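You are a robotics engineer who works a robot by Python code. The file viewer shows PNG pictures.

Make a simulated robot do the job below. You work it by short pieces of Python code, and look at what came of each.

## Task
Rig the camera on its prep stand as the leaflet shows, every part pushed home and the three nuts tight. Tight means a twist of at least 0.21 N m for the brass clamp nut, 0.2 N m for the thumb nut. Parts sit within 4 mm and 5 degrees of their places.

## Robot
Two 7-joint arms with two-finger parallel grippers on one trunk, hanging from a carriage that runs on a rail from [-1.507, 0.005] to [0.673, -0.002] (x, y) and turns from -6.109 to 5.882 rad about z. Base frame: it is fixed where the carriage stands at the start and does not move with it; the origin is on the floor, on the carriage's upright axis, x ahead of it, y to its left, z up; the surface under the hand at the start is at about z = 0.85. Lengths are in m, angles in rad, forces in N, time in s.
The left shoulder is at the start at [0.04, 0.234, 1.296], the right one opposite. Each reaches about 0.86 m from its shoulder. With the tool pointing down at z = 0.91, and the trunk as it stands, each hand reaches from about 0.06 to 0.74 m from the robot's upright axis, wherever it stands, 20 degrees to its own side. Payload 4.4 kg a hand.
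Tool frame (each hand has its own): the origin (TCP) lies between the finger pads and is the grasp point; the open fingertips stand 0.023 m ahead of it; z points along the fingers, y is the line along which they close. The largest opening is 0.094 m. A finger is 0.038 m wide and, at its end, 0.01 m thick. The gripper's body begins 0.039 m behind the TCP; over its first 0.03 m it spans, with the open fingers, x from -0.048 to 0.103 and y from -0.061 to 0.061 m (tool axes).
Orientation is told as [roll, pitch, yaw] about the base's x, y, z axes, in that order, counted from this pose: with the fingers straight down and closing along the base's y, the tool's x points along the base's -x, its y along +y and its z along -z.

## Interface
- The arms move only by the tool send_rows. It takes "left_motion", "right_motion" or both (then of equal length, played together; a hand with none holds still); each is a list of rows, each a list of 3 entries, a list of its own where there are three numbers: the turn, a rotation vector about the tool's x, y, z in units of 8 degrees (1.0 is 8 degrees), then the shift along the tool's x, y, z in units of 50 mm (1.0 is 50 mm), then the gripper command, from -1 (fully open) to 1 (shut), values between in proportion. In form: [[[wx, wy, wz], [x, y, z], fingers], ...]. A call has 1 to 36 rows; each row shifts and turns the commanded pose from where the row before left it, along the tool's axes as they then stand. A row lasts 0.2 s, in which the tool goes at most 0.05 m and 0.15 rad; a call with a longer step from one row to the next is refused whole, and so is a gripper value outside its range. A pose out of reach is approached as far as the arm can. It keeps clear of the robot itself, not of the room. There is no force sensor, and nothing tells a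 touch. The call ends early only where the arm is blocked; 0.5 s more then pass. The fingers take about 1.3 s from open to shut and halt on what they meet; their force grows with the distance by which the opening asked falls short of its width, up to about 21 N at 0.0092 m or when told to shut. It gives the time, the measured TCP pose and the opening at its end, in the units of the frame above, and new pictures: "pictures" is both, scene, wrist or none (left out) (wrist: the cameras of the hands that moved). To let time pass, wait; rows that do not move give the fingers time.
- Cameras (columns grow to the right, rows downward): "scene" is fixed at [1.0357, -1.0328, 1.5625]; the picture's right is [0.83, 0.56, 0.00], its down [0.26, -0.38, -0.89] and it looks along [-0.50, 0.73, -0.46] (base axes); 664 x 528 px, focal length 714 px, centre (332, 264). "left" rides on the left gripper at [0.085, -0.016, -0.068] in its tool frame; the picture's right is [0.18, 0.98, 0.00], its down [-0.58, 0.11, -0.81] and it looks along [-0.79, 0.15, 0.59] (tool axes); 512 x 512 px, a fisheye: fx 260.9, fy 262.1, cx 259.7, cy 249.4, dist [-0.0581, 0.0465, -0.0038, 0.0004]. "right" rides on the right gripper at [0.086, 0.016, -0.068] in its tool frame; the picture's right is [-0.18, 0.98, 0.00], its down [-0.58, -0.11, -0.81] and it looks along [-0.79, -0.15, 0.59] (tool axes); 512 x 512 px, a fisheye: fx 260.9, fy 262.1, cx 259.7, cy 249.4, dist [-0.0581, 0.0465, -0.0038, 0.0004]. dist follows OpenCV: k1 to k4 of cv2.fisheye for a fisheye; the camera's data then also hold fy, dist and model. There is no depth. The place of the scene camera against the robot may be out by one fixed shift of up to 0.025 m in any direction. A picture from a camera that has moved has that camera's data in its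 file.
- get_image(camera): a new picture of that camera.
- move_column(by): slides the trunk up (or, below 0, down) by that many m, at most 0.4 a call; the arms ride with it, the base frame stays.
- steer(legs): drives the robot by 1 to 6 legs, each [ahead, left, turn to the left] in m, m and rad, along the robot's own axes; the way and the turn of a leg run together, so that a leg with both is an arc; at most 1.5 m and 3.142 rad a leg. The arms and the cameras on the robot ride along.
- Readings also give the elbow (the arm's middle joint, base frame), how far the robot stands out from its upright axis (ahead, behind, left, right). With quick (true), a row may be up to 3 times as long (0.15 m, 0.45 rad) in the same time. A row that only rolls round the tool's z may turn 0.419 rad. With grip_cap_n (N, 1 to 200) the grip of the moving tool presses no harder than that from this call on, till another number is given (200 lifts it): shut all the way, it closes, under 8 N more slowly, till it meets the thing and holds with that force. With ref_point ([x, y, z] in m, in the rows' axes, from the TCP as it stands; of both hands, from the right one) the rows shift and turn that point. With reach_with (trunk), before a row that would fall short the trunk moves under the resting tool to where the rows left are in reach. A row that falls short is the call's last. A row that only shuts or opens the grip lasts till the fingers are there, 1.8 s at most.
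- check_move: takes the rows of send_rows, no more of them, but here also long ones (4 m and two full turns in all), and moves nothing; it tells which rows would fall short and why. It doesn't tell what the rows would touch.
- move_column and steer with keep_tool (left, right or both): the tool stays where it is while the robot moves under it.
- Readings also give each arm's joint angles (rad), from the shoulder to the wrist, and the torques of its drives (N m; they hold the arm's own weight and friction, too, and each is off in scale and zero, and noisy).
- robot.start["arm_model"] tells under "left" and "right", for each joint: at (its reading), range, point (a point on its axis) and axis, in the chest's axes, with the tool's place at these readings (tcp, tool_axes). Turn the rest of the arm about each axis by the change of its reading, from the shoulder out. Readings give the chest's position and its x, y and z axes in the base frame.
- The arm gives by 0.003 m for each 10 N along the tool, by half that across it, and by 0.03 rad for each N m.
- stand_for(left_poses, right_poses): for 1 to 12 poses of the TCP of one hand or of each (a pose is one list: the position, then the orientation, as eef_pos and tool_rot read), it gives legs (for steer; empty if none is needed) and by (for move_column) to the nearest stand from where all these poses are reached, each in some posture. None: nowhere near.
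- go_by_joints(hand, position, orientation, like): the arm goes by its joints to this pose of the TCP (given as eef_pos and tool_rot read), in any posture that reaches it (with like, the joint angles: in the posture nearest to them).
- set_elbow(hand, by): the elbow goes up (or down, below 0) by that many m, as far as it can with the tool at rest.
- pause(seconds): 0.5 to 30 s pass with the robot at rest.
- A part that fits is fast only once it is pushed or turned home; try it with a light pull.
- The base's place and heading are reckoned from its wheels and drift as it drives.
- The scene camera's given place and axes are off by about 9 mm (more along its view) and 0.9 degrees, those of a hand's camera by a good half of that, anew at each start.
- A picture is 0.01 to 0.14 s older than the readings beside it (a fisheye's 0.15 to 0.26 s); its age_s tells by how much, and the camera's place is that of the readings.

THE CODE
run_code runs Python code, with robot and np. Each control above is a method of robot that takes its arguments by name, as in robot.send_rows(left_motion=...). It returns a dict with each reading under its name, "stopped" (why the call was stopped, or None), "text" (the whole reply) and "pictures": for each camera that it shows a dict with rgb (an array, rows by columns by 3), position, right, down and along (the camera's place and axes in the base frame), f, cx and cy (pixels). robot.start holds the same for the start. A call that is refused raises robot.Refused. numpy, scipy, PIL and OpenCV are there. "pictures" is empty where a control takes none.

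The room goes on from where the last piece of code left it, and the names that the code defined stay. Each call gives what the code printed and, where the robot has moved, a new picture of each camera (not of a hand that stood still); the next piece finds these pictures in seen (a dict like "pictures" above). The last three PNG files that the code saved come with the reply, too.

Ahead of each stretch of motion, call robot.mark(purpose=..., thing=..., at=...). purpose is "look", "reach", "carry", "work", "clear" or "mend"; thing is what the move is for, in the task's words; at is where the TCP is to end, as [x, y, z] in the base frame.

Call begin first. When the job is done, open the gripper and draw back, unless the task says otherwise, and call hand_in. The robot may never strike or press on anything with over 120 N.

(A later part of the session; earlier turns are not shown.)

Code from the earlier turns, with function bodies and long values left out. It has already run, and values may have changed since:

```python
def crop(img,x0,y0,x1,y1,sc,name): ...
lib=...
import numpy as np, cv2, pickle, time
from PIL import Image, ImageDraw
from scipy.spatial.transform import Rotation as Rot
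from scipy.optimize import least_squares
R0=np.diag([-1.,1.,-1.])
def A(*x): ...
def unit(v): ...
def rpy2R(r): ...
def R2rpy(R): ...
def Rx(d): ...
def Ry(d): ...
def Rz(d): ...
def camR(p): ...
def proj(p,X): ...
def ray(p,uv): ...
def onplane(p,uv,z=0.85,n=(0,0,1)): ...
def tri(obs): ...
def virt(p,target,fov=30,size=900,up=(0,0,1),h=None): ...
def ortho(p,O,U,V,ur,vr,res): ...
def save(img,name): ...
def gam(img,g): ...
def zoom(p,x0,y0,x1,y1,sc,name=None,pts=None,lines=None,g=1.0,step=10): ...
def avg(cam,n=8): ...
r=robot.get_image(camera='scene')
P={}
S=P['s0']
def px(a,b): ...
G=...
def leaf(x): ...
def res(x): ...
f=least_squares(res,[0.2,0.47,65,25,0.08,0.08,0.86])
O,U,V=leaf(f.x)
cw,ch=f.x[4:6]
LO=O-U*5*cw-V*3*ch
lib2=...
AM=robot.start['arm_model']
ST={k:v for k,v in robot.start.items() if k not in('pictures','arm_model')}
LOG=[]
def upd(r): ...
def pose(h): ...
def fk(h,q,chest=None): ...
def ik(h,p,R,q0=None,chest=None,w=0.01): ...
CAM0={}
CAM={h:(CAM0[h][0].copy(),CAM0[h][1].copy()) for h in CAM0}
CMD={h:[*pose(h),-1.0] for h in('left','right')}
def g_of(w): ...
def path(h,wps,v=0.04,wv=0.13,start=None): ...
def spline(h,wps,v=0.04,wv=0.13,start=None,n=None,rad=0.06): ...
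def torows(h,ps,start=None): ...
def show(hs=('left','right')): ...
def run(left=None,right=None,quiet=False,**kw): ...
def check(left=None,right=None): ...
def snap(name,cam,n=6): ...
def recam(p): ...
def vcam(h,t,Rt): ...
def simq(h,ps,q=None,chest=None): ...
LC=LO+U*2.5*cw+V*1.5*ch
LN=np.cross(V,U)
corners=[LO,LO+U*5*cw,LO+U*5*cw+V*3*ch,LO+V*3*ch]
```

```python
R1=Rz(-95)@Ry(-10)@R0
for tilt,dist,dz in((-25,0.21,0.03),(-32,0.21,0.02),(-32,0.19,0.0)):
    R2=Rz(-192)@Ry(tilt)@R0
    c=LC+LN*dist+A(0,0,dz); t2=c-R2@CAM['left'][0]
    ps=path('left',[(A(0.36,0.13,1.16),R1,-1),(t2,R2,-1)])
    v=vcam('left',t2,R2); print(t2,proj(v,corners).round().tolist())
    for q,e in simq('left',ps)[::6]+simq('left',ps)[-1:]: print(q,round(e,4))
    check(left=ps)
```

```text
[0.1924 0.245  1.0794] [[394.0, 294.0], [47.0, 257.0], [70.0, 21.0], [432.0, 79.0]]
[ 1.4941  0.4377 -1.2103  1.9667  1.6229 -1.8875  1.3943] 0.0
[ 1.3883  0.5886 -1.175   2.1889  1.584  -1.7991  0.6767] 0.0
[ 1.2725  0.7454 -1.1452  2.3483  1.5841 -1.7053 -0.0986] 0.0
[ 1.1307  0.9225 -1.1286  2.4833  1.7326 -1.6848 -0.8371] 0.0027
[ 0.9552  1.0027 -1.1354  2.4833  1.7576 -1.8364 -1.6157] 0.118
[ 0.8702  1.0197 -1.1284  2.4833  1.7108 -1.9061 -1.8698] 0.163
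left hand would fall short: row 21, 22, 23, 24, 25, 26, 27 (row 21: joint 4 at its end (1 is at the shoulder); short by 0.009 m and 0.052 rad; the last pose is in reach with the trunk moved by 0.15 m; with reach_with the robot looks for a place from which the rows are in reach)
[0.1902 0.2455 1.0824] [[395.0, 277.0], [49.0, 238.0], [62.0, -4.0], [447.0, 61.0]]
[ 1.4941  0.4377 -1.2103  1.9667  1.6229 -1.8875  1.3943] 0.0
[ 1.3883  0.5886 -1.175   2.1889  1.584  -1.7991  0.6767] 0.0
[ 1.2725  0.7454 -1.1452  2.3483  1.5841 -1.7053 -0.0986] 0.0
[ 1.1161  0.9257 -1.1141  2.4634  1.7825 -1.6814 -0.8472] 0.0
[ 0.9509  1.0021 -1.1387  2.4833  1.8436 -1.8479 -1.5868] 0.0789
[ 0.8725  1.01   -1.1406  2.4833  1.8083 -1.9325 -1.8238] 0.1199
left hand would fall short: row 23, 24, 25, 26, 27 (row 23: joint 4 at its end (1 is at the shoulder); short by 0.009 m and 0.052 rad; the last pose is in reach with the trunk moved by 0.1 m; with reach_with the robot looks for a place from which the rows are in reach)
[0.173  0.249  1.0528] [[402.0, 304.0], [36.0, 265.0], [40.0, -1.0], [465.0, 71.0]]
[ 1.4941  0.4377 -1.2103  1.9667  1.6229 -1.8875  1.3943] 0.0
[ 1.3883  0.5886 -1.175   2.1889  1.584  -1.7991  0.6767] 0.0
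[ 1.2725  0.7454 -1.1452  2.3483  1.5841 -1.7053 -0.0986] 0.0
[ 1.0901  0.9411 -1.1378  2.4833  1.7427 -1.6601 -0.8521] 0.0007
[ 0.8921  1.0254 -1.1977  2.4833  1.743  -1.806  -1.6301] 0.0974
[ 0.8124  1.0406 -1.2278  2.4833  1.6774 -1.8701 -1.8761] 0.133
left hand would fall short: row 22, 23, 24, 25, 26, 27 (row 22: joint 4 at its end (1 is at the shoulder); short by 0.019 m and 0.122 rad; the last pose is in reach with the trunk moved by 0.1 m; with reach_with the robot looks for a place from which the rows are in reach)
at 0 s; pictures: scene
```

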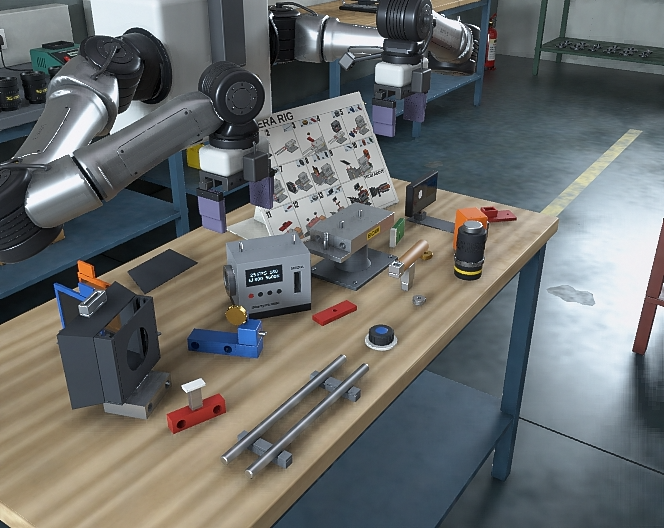

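```python
R2=Rz(-192)@Ry(-30)@R0
c=LC+LN*0.20+A(0,0,0.01); t2=c-R2@CAM['left'][0]
robot.mark(purpose='look',thing='leaflet',at=[float(a) for a in t2])
r=robot.move_column(by=0.15); upd(r); print(r['text'])
for h in('left','right'): CMD[h]=[*pose(h),-1.0]
snap('s1','scene',10); snap('l1','left'); snap('r1','right')
for k,h in(('l1','left'),('r1','right')):
    p,R=pose(h); print(h,R.T@(P[k]['nom'][0]-p))
ps=path('left',[(A(0.36,0.06,1.14),R1,-1)])
check(left=ps+path('left',[(t2,R2,-1)],start=ps[-1]))
run(left=ps)
snap('l2','left'); p,R=pose('left'); print(R.T@(P['l2']['nom'][0]-p))
zoom(P['l2'],0,0,512,330,3,'a.png',step=20)
save(ortho(P['s1'],LO,U,V,(-0.02,5*cw+0.02),(-0.05,3*ch+0.02),0.0003),'b.png')
```

```text
clock: 2.4
left_eef_pos: [0.4454, 0.055, 1.3781]
left_tool_rot: [0.0, -0.002, -0.002]
left_finger_gap: 0.0941
left_joint angles: [1.503, 0.417, -1.216, 1.923, 1.627, -1.899, 1.504]
left_joint torques: [20.48, 0.69, 11.94, -1.06, 0.05, 0.09, -0.01]
left_elbow: [0.3947, 0.3579, 1.4331]
right_eef_pos: [0.3809, -0.3008, 1.3185]
right_tool_rot: [0.0, -0.001, -0.001]
right_finger_gap: 0.0941
right_joint angles: [0.963, 1.07, -0.723, 2.29, -1.59, 1.977, -2.046]
right_joint torques: [13.79, 6.67, 7.23, -0.24, 0.12, 0.1, 0.06]
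right_elbow: [0.2144, -0.553, 1.3548]
trunk travel left (down, up): [-0.583, 0.187]
robot x, y, heading: [-0.0011, -0.0022, 0.001]
stands out: [0.494, 0.094, 0.43, 0.633]
chest position: [-0.0002, -0.0, 1.4462]
chest axes: [[1.0, 0.0, 0.0], [0.0, 1.0, 0.0], [0.0, 0.0, 1.0]]
left [ 0.0845 -0.0165 -0.068 ]
right [ 0.0854  0.0159 -0.0691]
every row is in reach
t 5.5 chest [-0.0006, 0.0002, 1.4428]
left pos [0.3607 0.0601 1.1407] err mm [0.7 0.1 0.7] deg [0.1  0.16 0.32] gap 0.0941 
   q [1.208, 0.581, -1.628, 2.18, 1.183, -1.361, -0.042] tau [16.74, 2.36, 10.7, 2.1, -0.02, 0.35, -0.06] elbow [0.348, 0.4158, 1.3236]
[ 0.0853 -0.016  -0.0672]
at 5 s; pictures: scene, right, left, a.png, b.png
```

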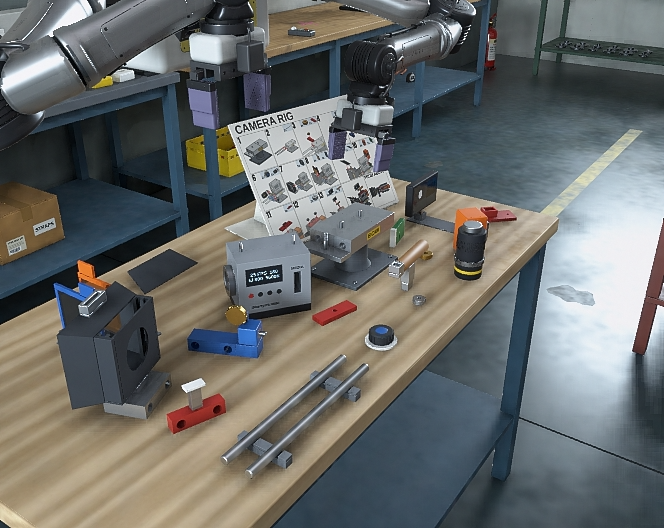

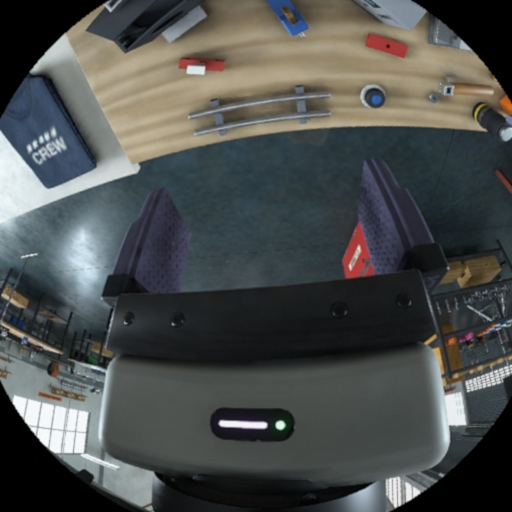

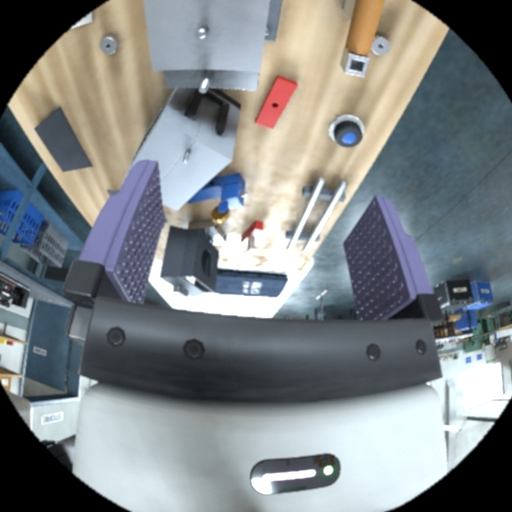

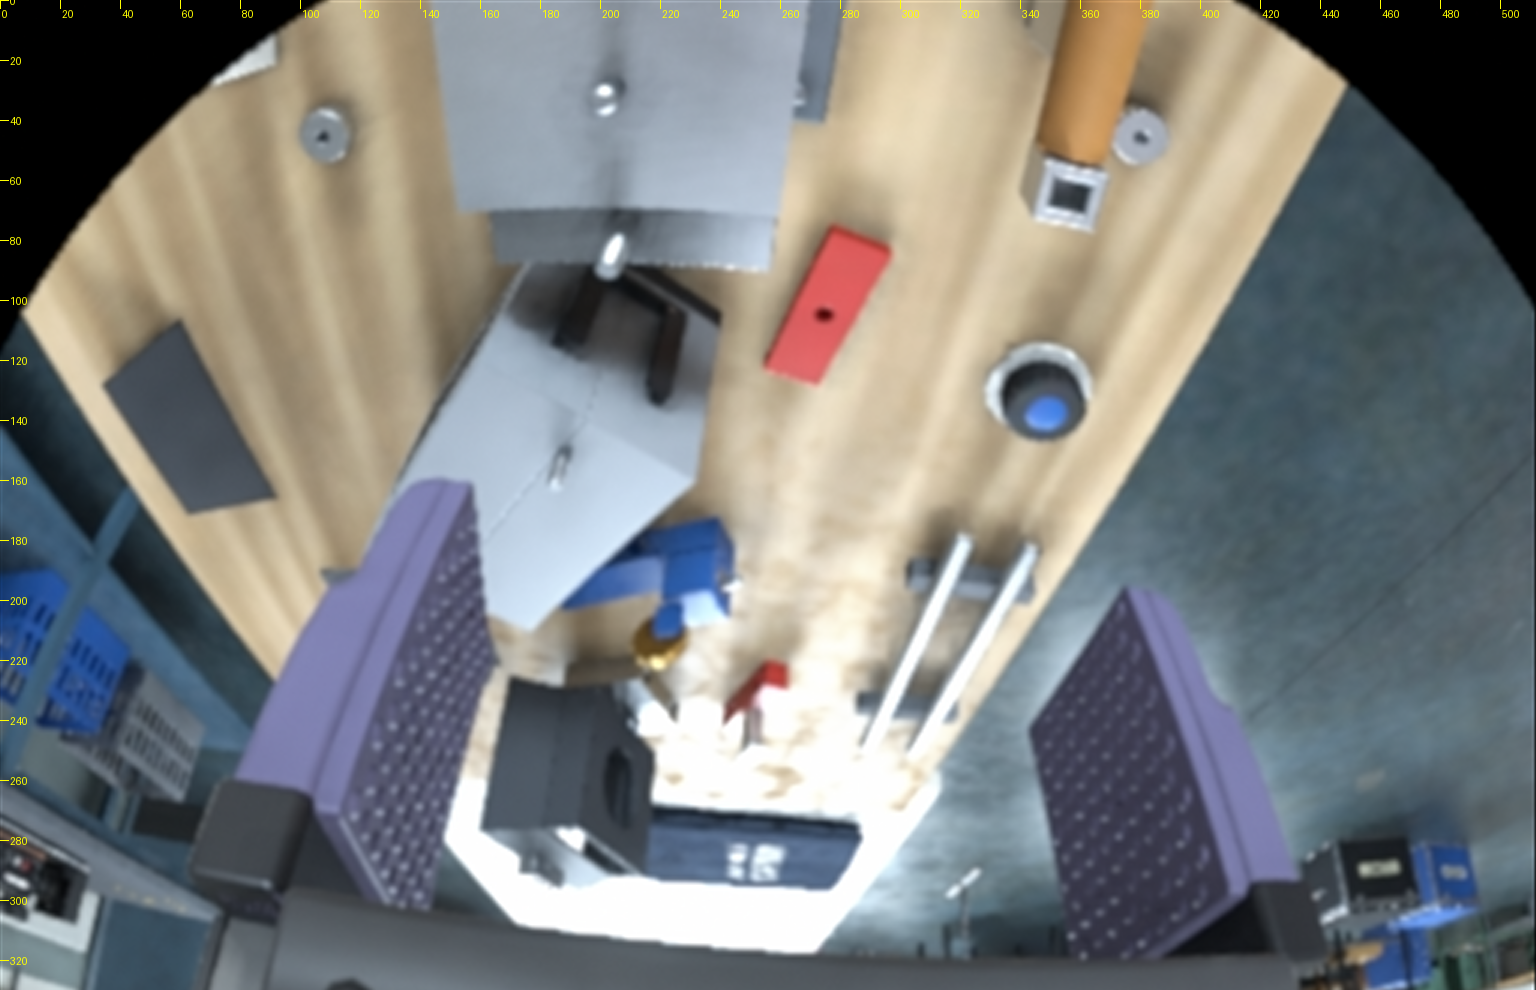

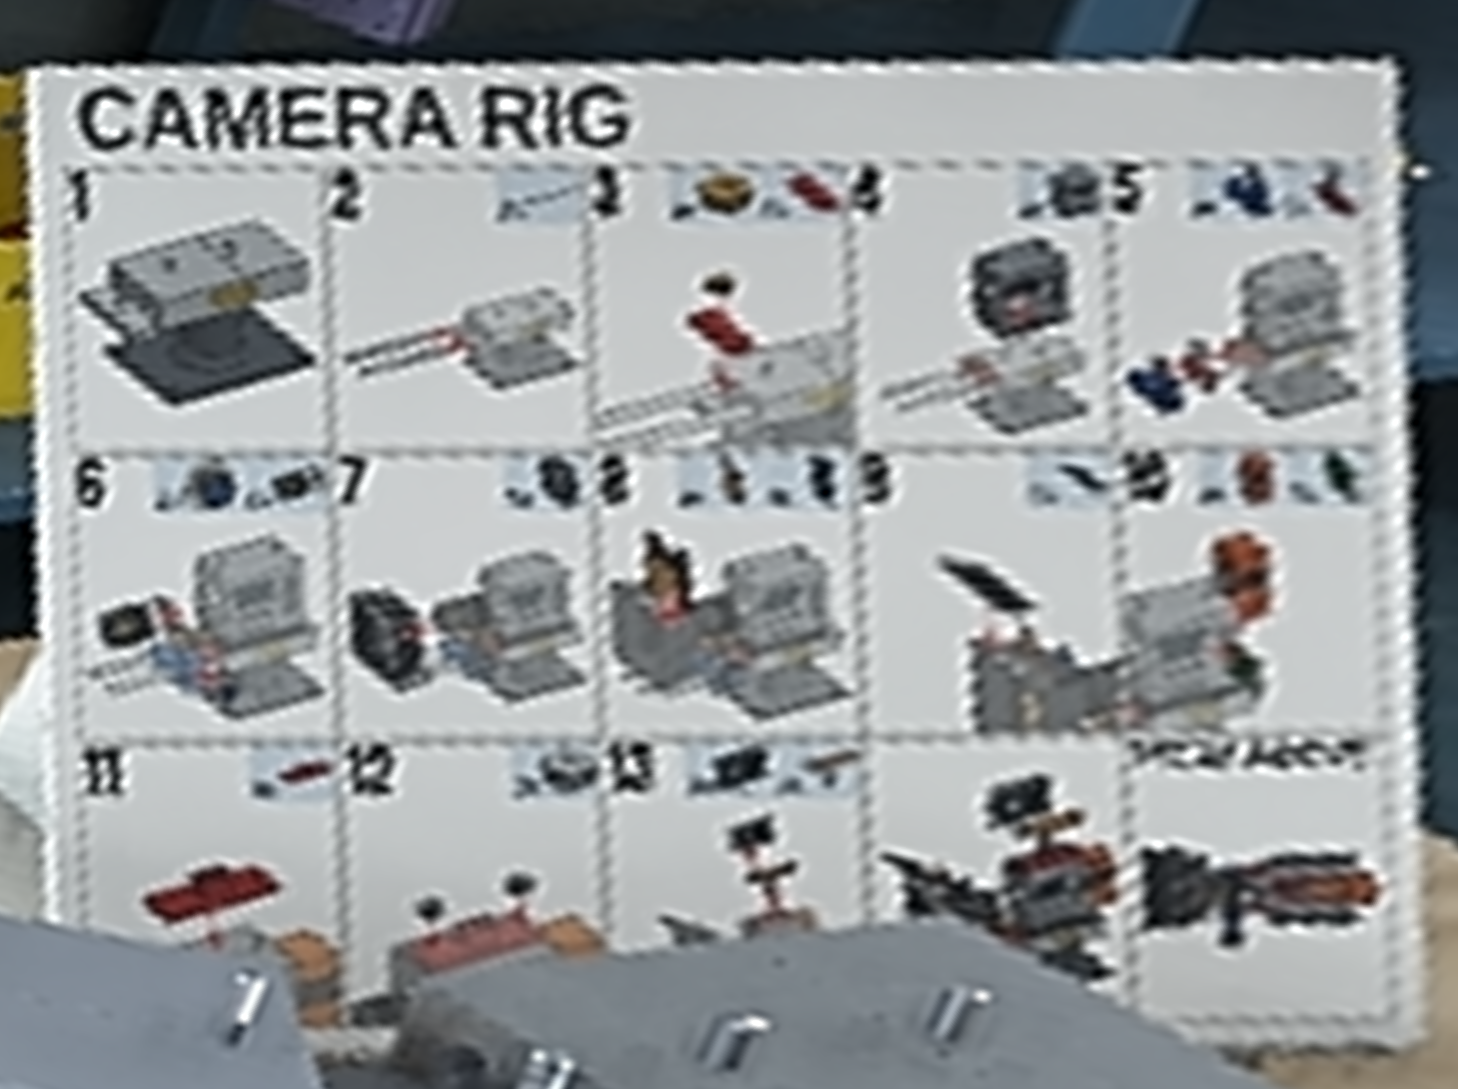

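```python
for k in('l0','l1','l2','r0','r1'): print(k,P[k]['nom'][0],R2rpy(P[k]['tool'][1]))
ps=path('left',[(t2,R2,-1)])
run(left=ps)
snap('l3','left',10); p,R=pose('left'); print(R.T@(P['l3']['nom'][0]-p))
snap('s3','scene',10)
save(ortho(P['l3'],LO,U,V,(-0.02,5*cw+0.02),(-0.05,3*ch+0.02),0.0003),'b.png')
```

```text
l0 [0.3612 0.0388 1.2967] [ 0.    -0.002 -0.002]
l1 [0.3607 0.0387 1.4459] [ 0.0031 -0.0016 -0.0038]
l2 [0.3527 0.1567 1.1923] [ 0.0019 -0.1766 -1.6569]
r0 [ 0.2952 -0.2851  1.2377] [ 0.    -0.001 -0.001]
r1 [ 0.2954 -0.2848  1.3875] [ 0.0012  0.0007 -0.0002]
t 8.8 chest [-0.0002, -0.0006, 1.4456]
left pos [0.1809 0.2475 1.0662] err mm [-1.2  0.4  2.3] deg [-0.24  0.07 -0.15] gap 0.0941 
   q [1.119, 0.983, -2.014, 2.36, 1.295, -1.374, -1.916] tau [10.9, 4.63, 7.41, 3.46, 0.45, -0.09, 0.03] elbow [0.2424, 0.5319, 1.3316]
[ 0.0875 -0.0152 -0.0673]
at 9 s; pictures: scene, left, b.png
```

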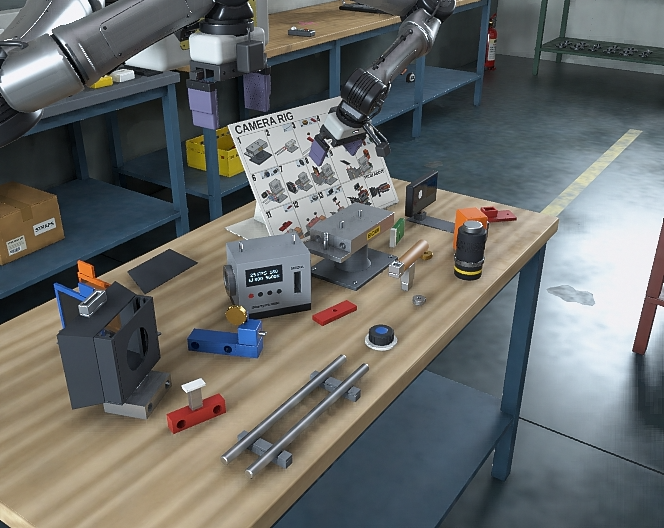

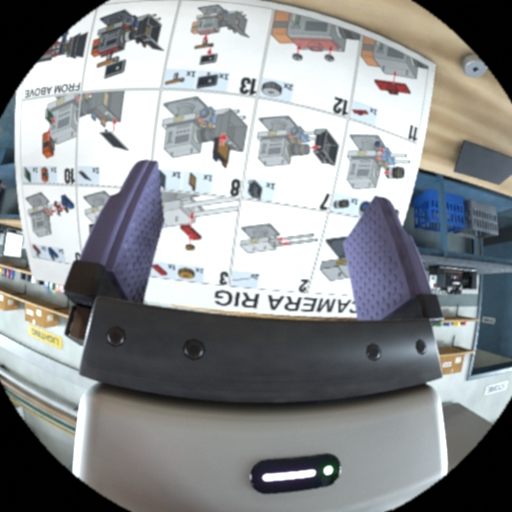

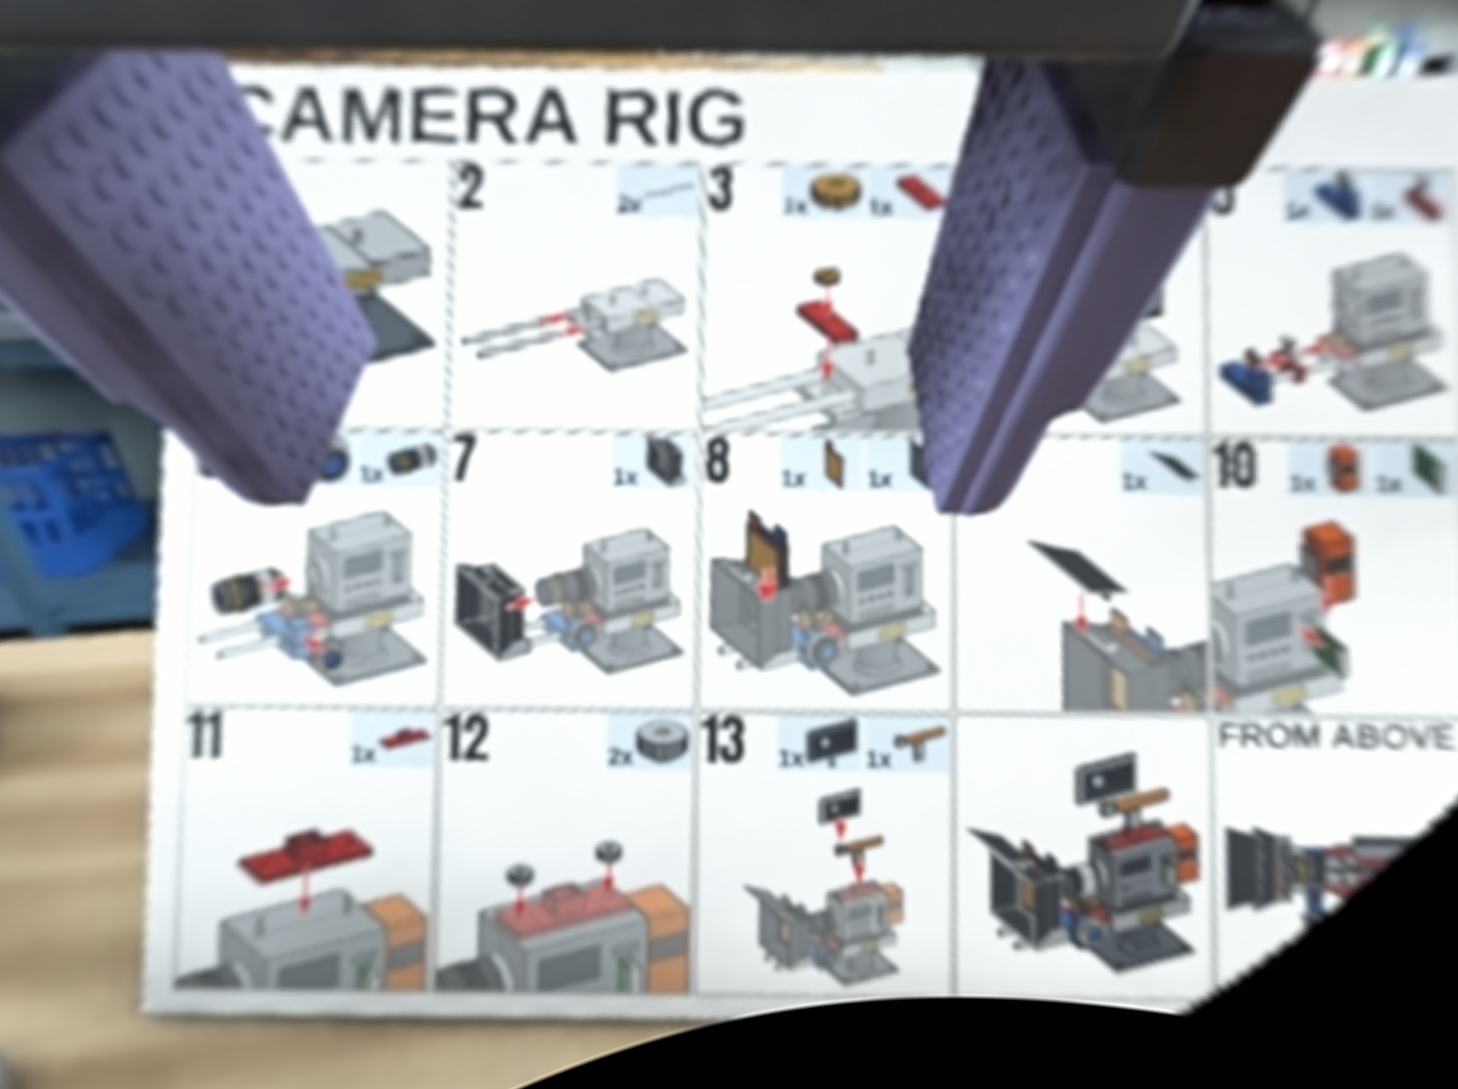

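```python
def sharpen(img,s=1.0,k=0.01):
    img=img.astype(np.float32); H,W=img.shape[:2]
    fy=np.fft.fftfreq(H)[:,None]; fx=np.fft.fftfreq(W)[None,:]
    Gf=np.exp(-2*np.pi**2*s**2*(fx**2+fy**2)); Wf=Gf*(1+k)/(Gf**2+k)
    return np.clip(np.stack([np.real(np.fft.ifft2(np.fft.fft2(img[...,c])*Wf)) for c in range(3)],-1),0,255).astype(np.float32)
snap('l3','left',30)
q=dict(P['l3']); q['rgb']=sharpen(q['rgb'],0.9,0.006)
def pan(x0,y0,x1,y1,res): return ortho(q,LO,U,V,(-0.02+x0*0.0003,-0.02+x1*0.0003),(-0.05+y0*0.0003,-0.05+y1*0.0003),res)
save(pan(180,430,960,710,0.00015),'a.png')
save(np.concatenate([pan(950,430,1460,710,0.00012),pan(950,160,1460,440,0.00012)],0),'b.png')
save(pan(690,710,1460,1000,0.00015),'c.png')
```

```text
at 9 s; pictures: a.png, b.png, c.png
```

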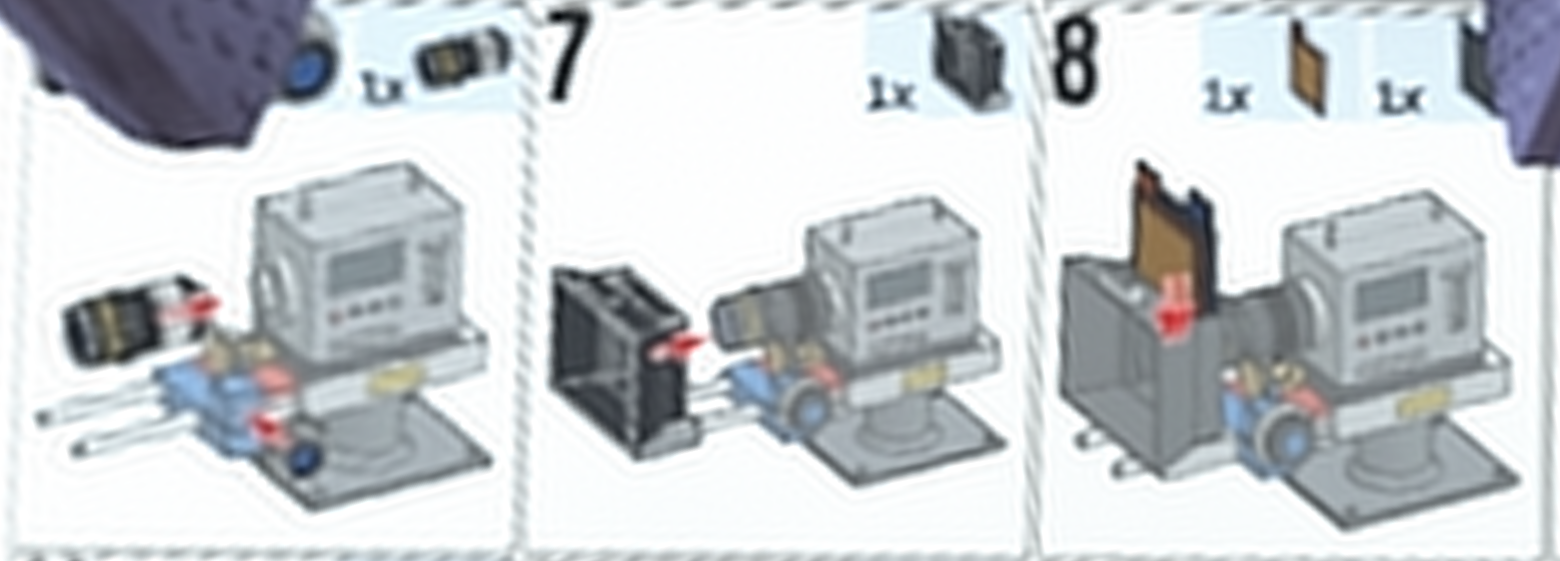

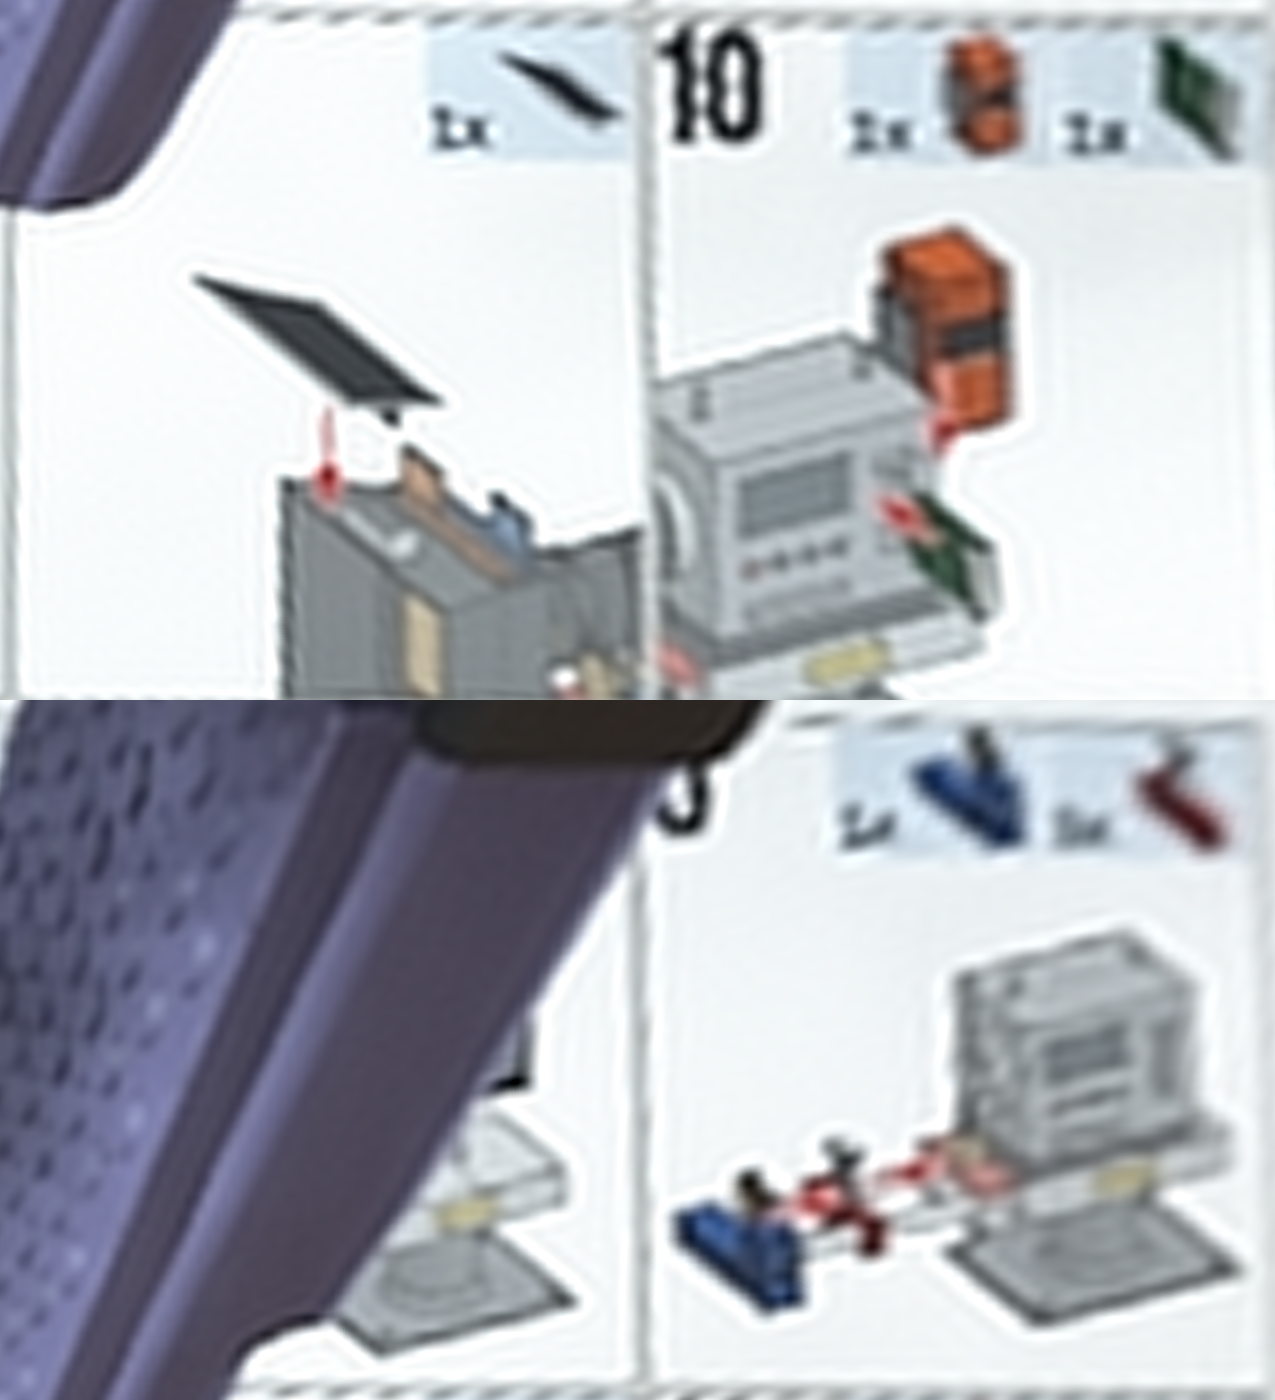

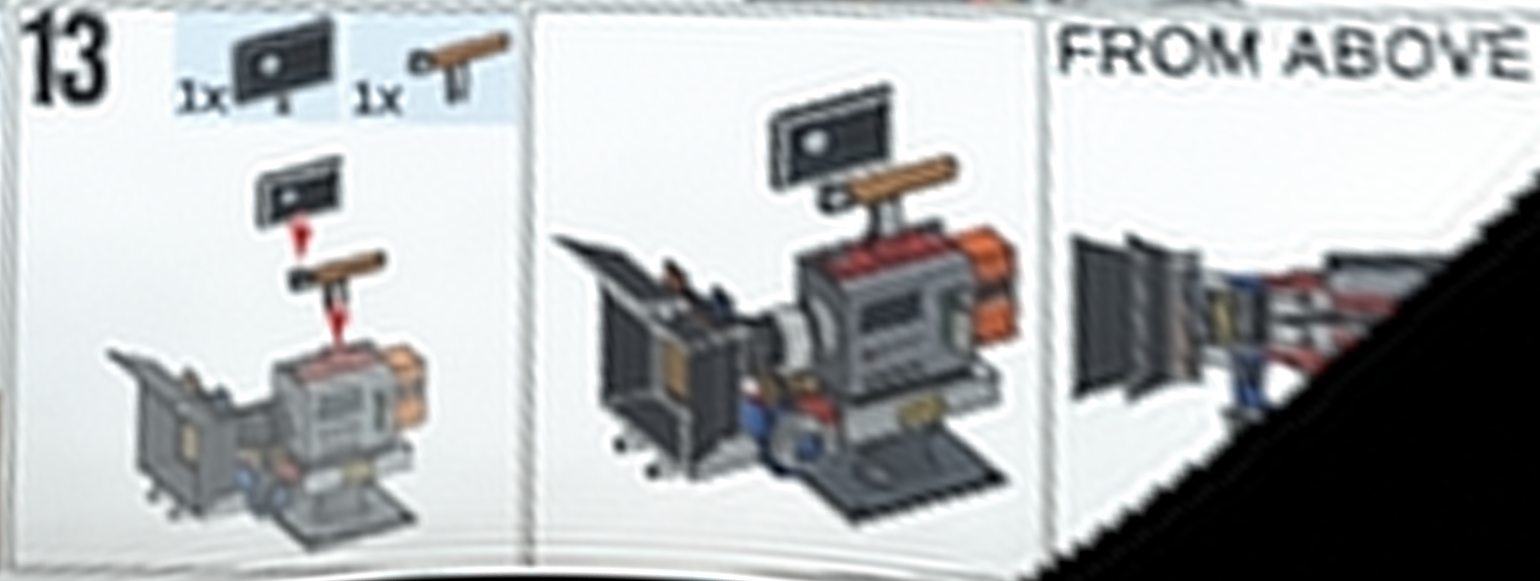

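```python
def sh(k,s=0.9,kk=0.02):
    q=dict(P[k]); q['rgb']=sharpen(q['rgb'],s,kk); return q
zoom(sh('r1'),150,0,512,160,4.4,'a.png')
zoom(sh('l1'),0,0,512,200,3.1,'b.png',step=20)
zoom(P['s1'],140,240,430,490,5,'c.png')
```

```text
at 9 s; pictures: a.png, b.png, c.png
```

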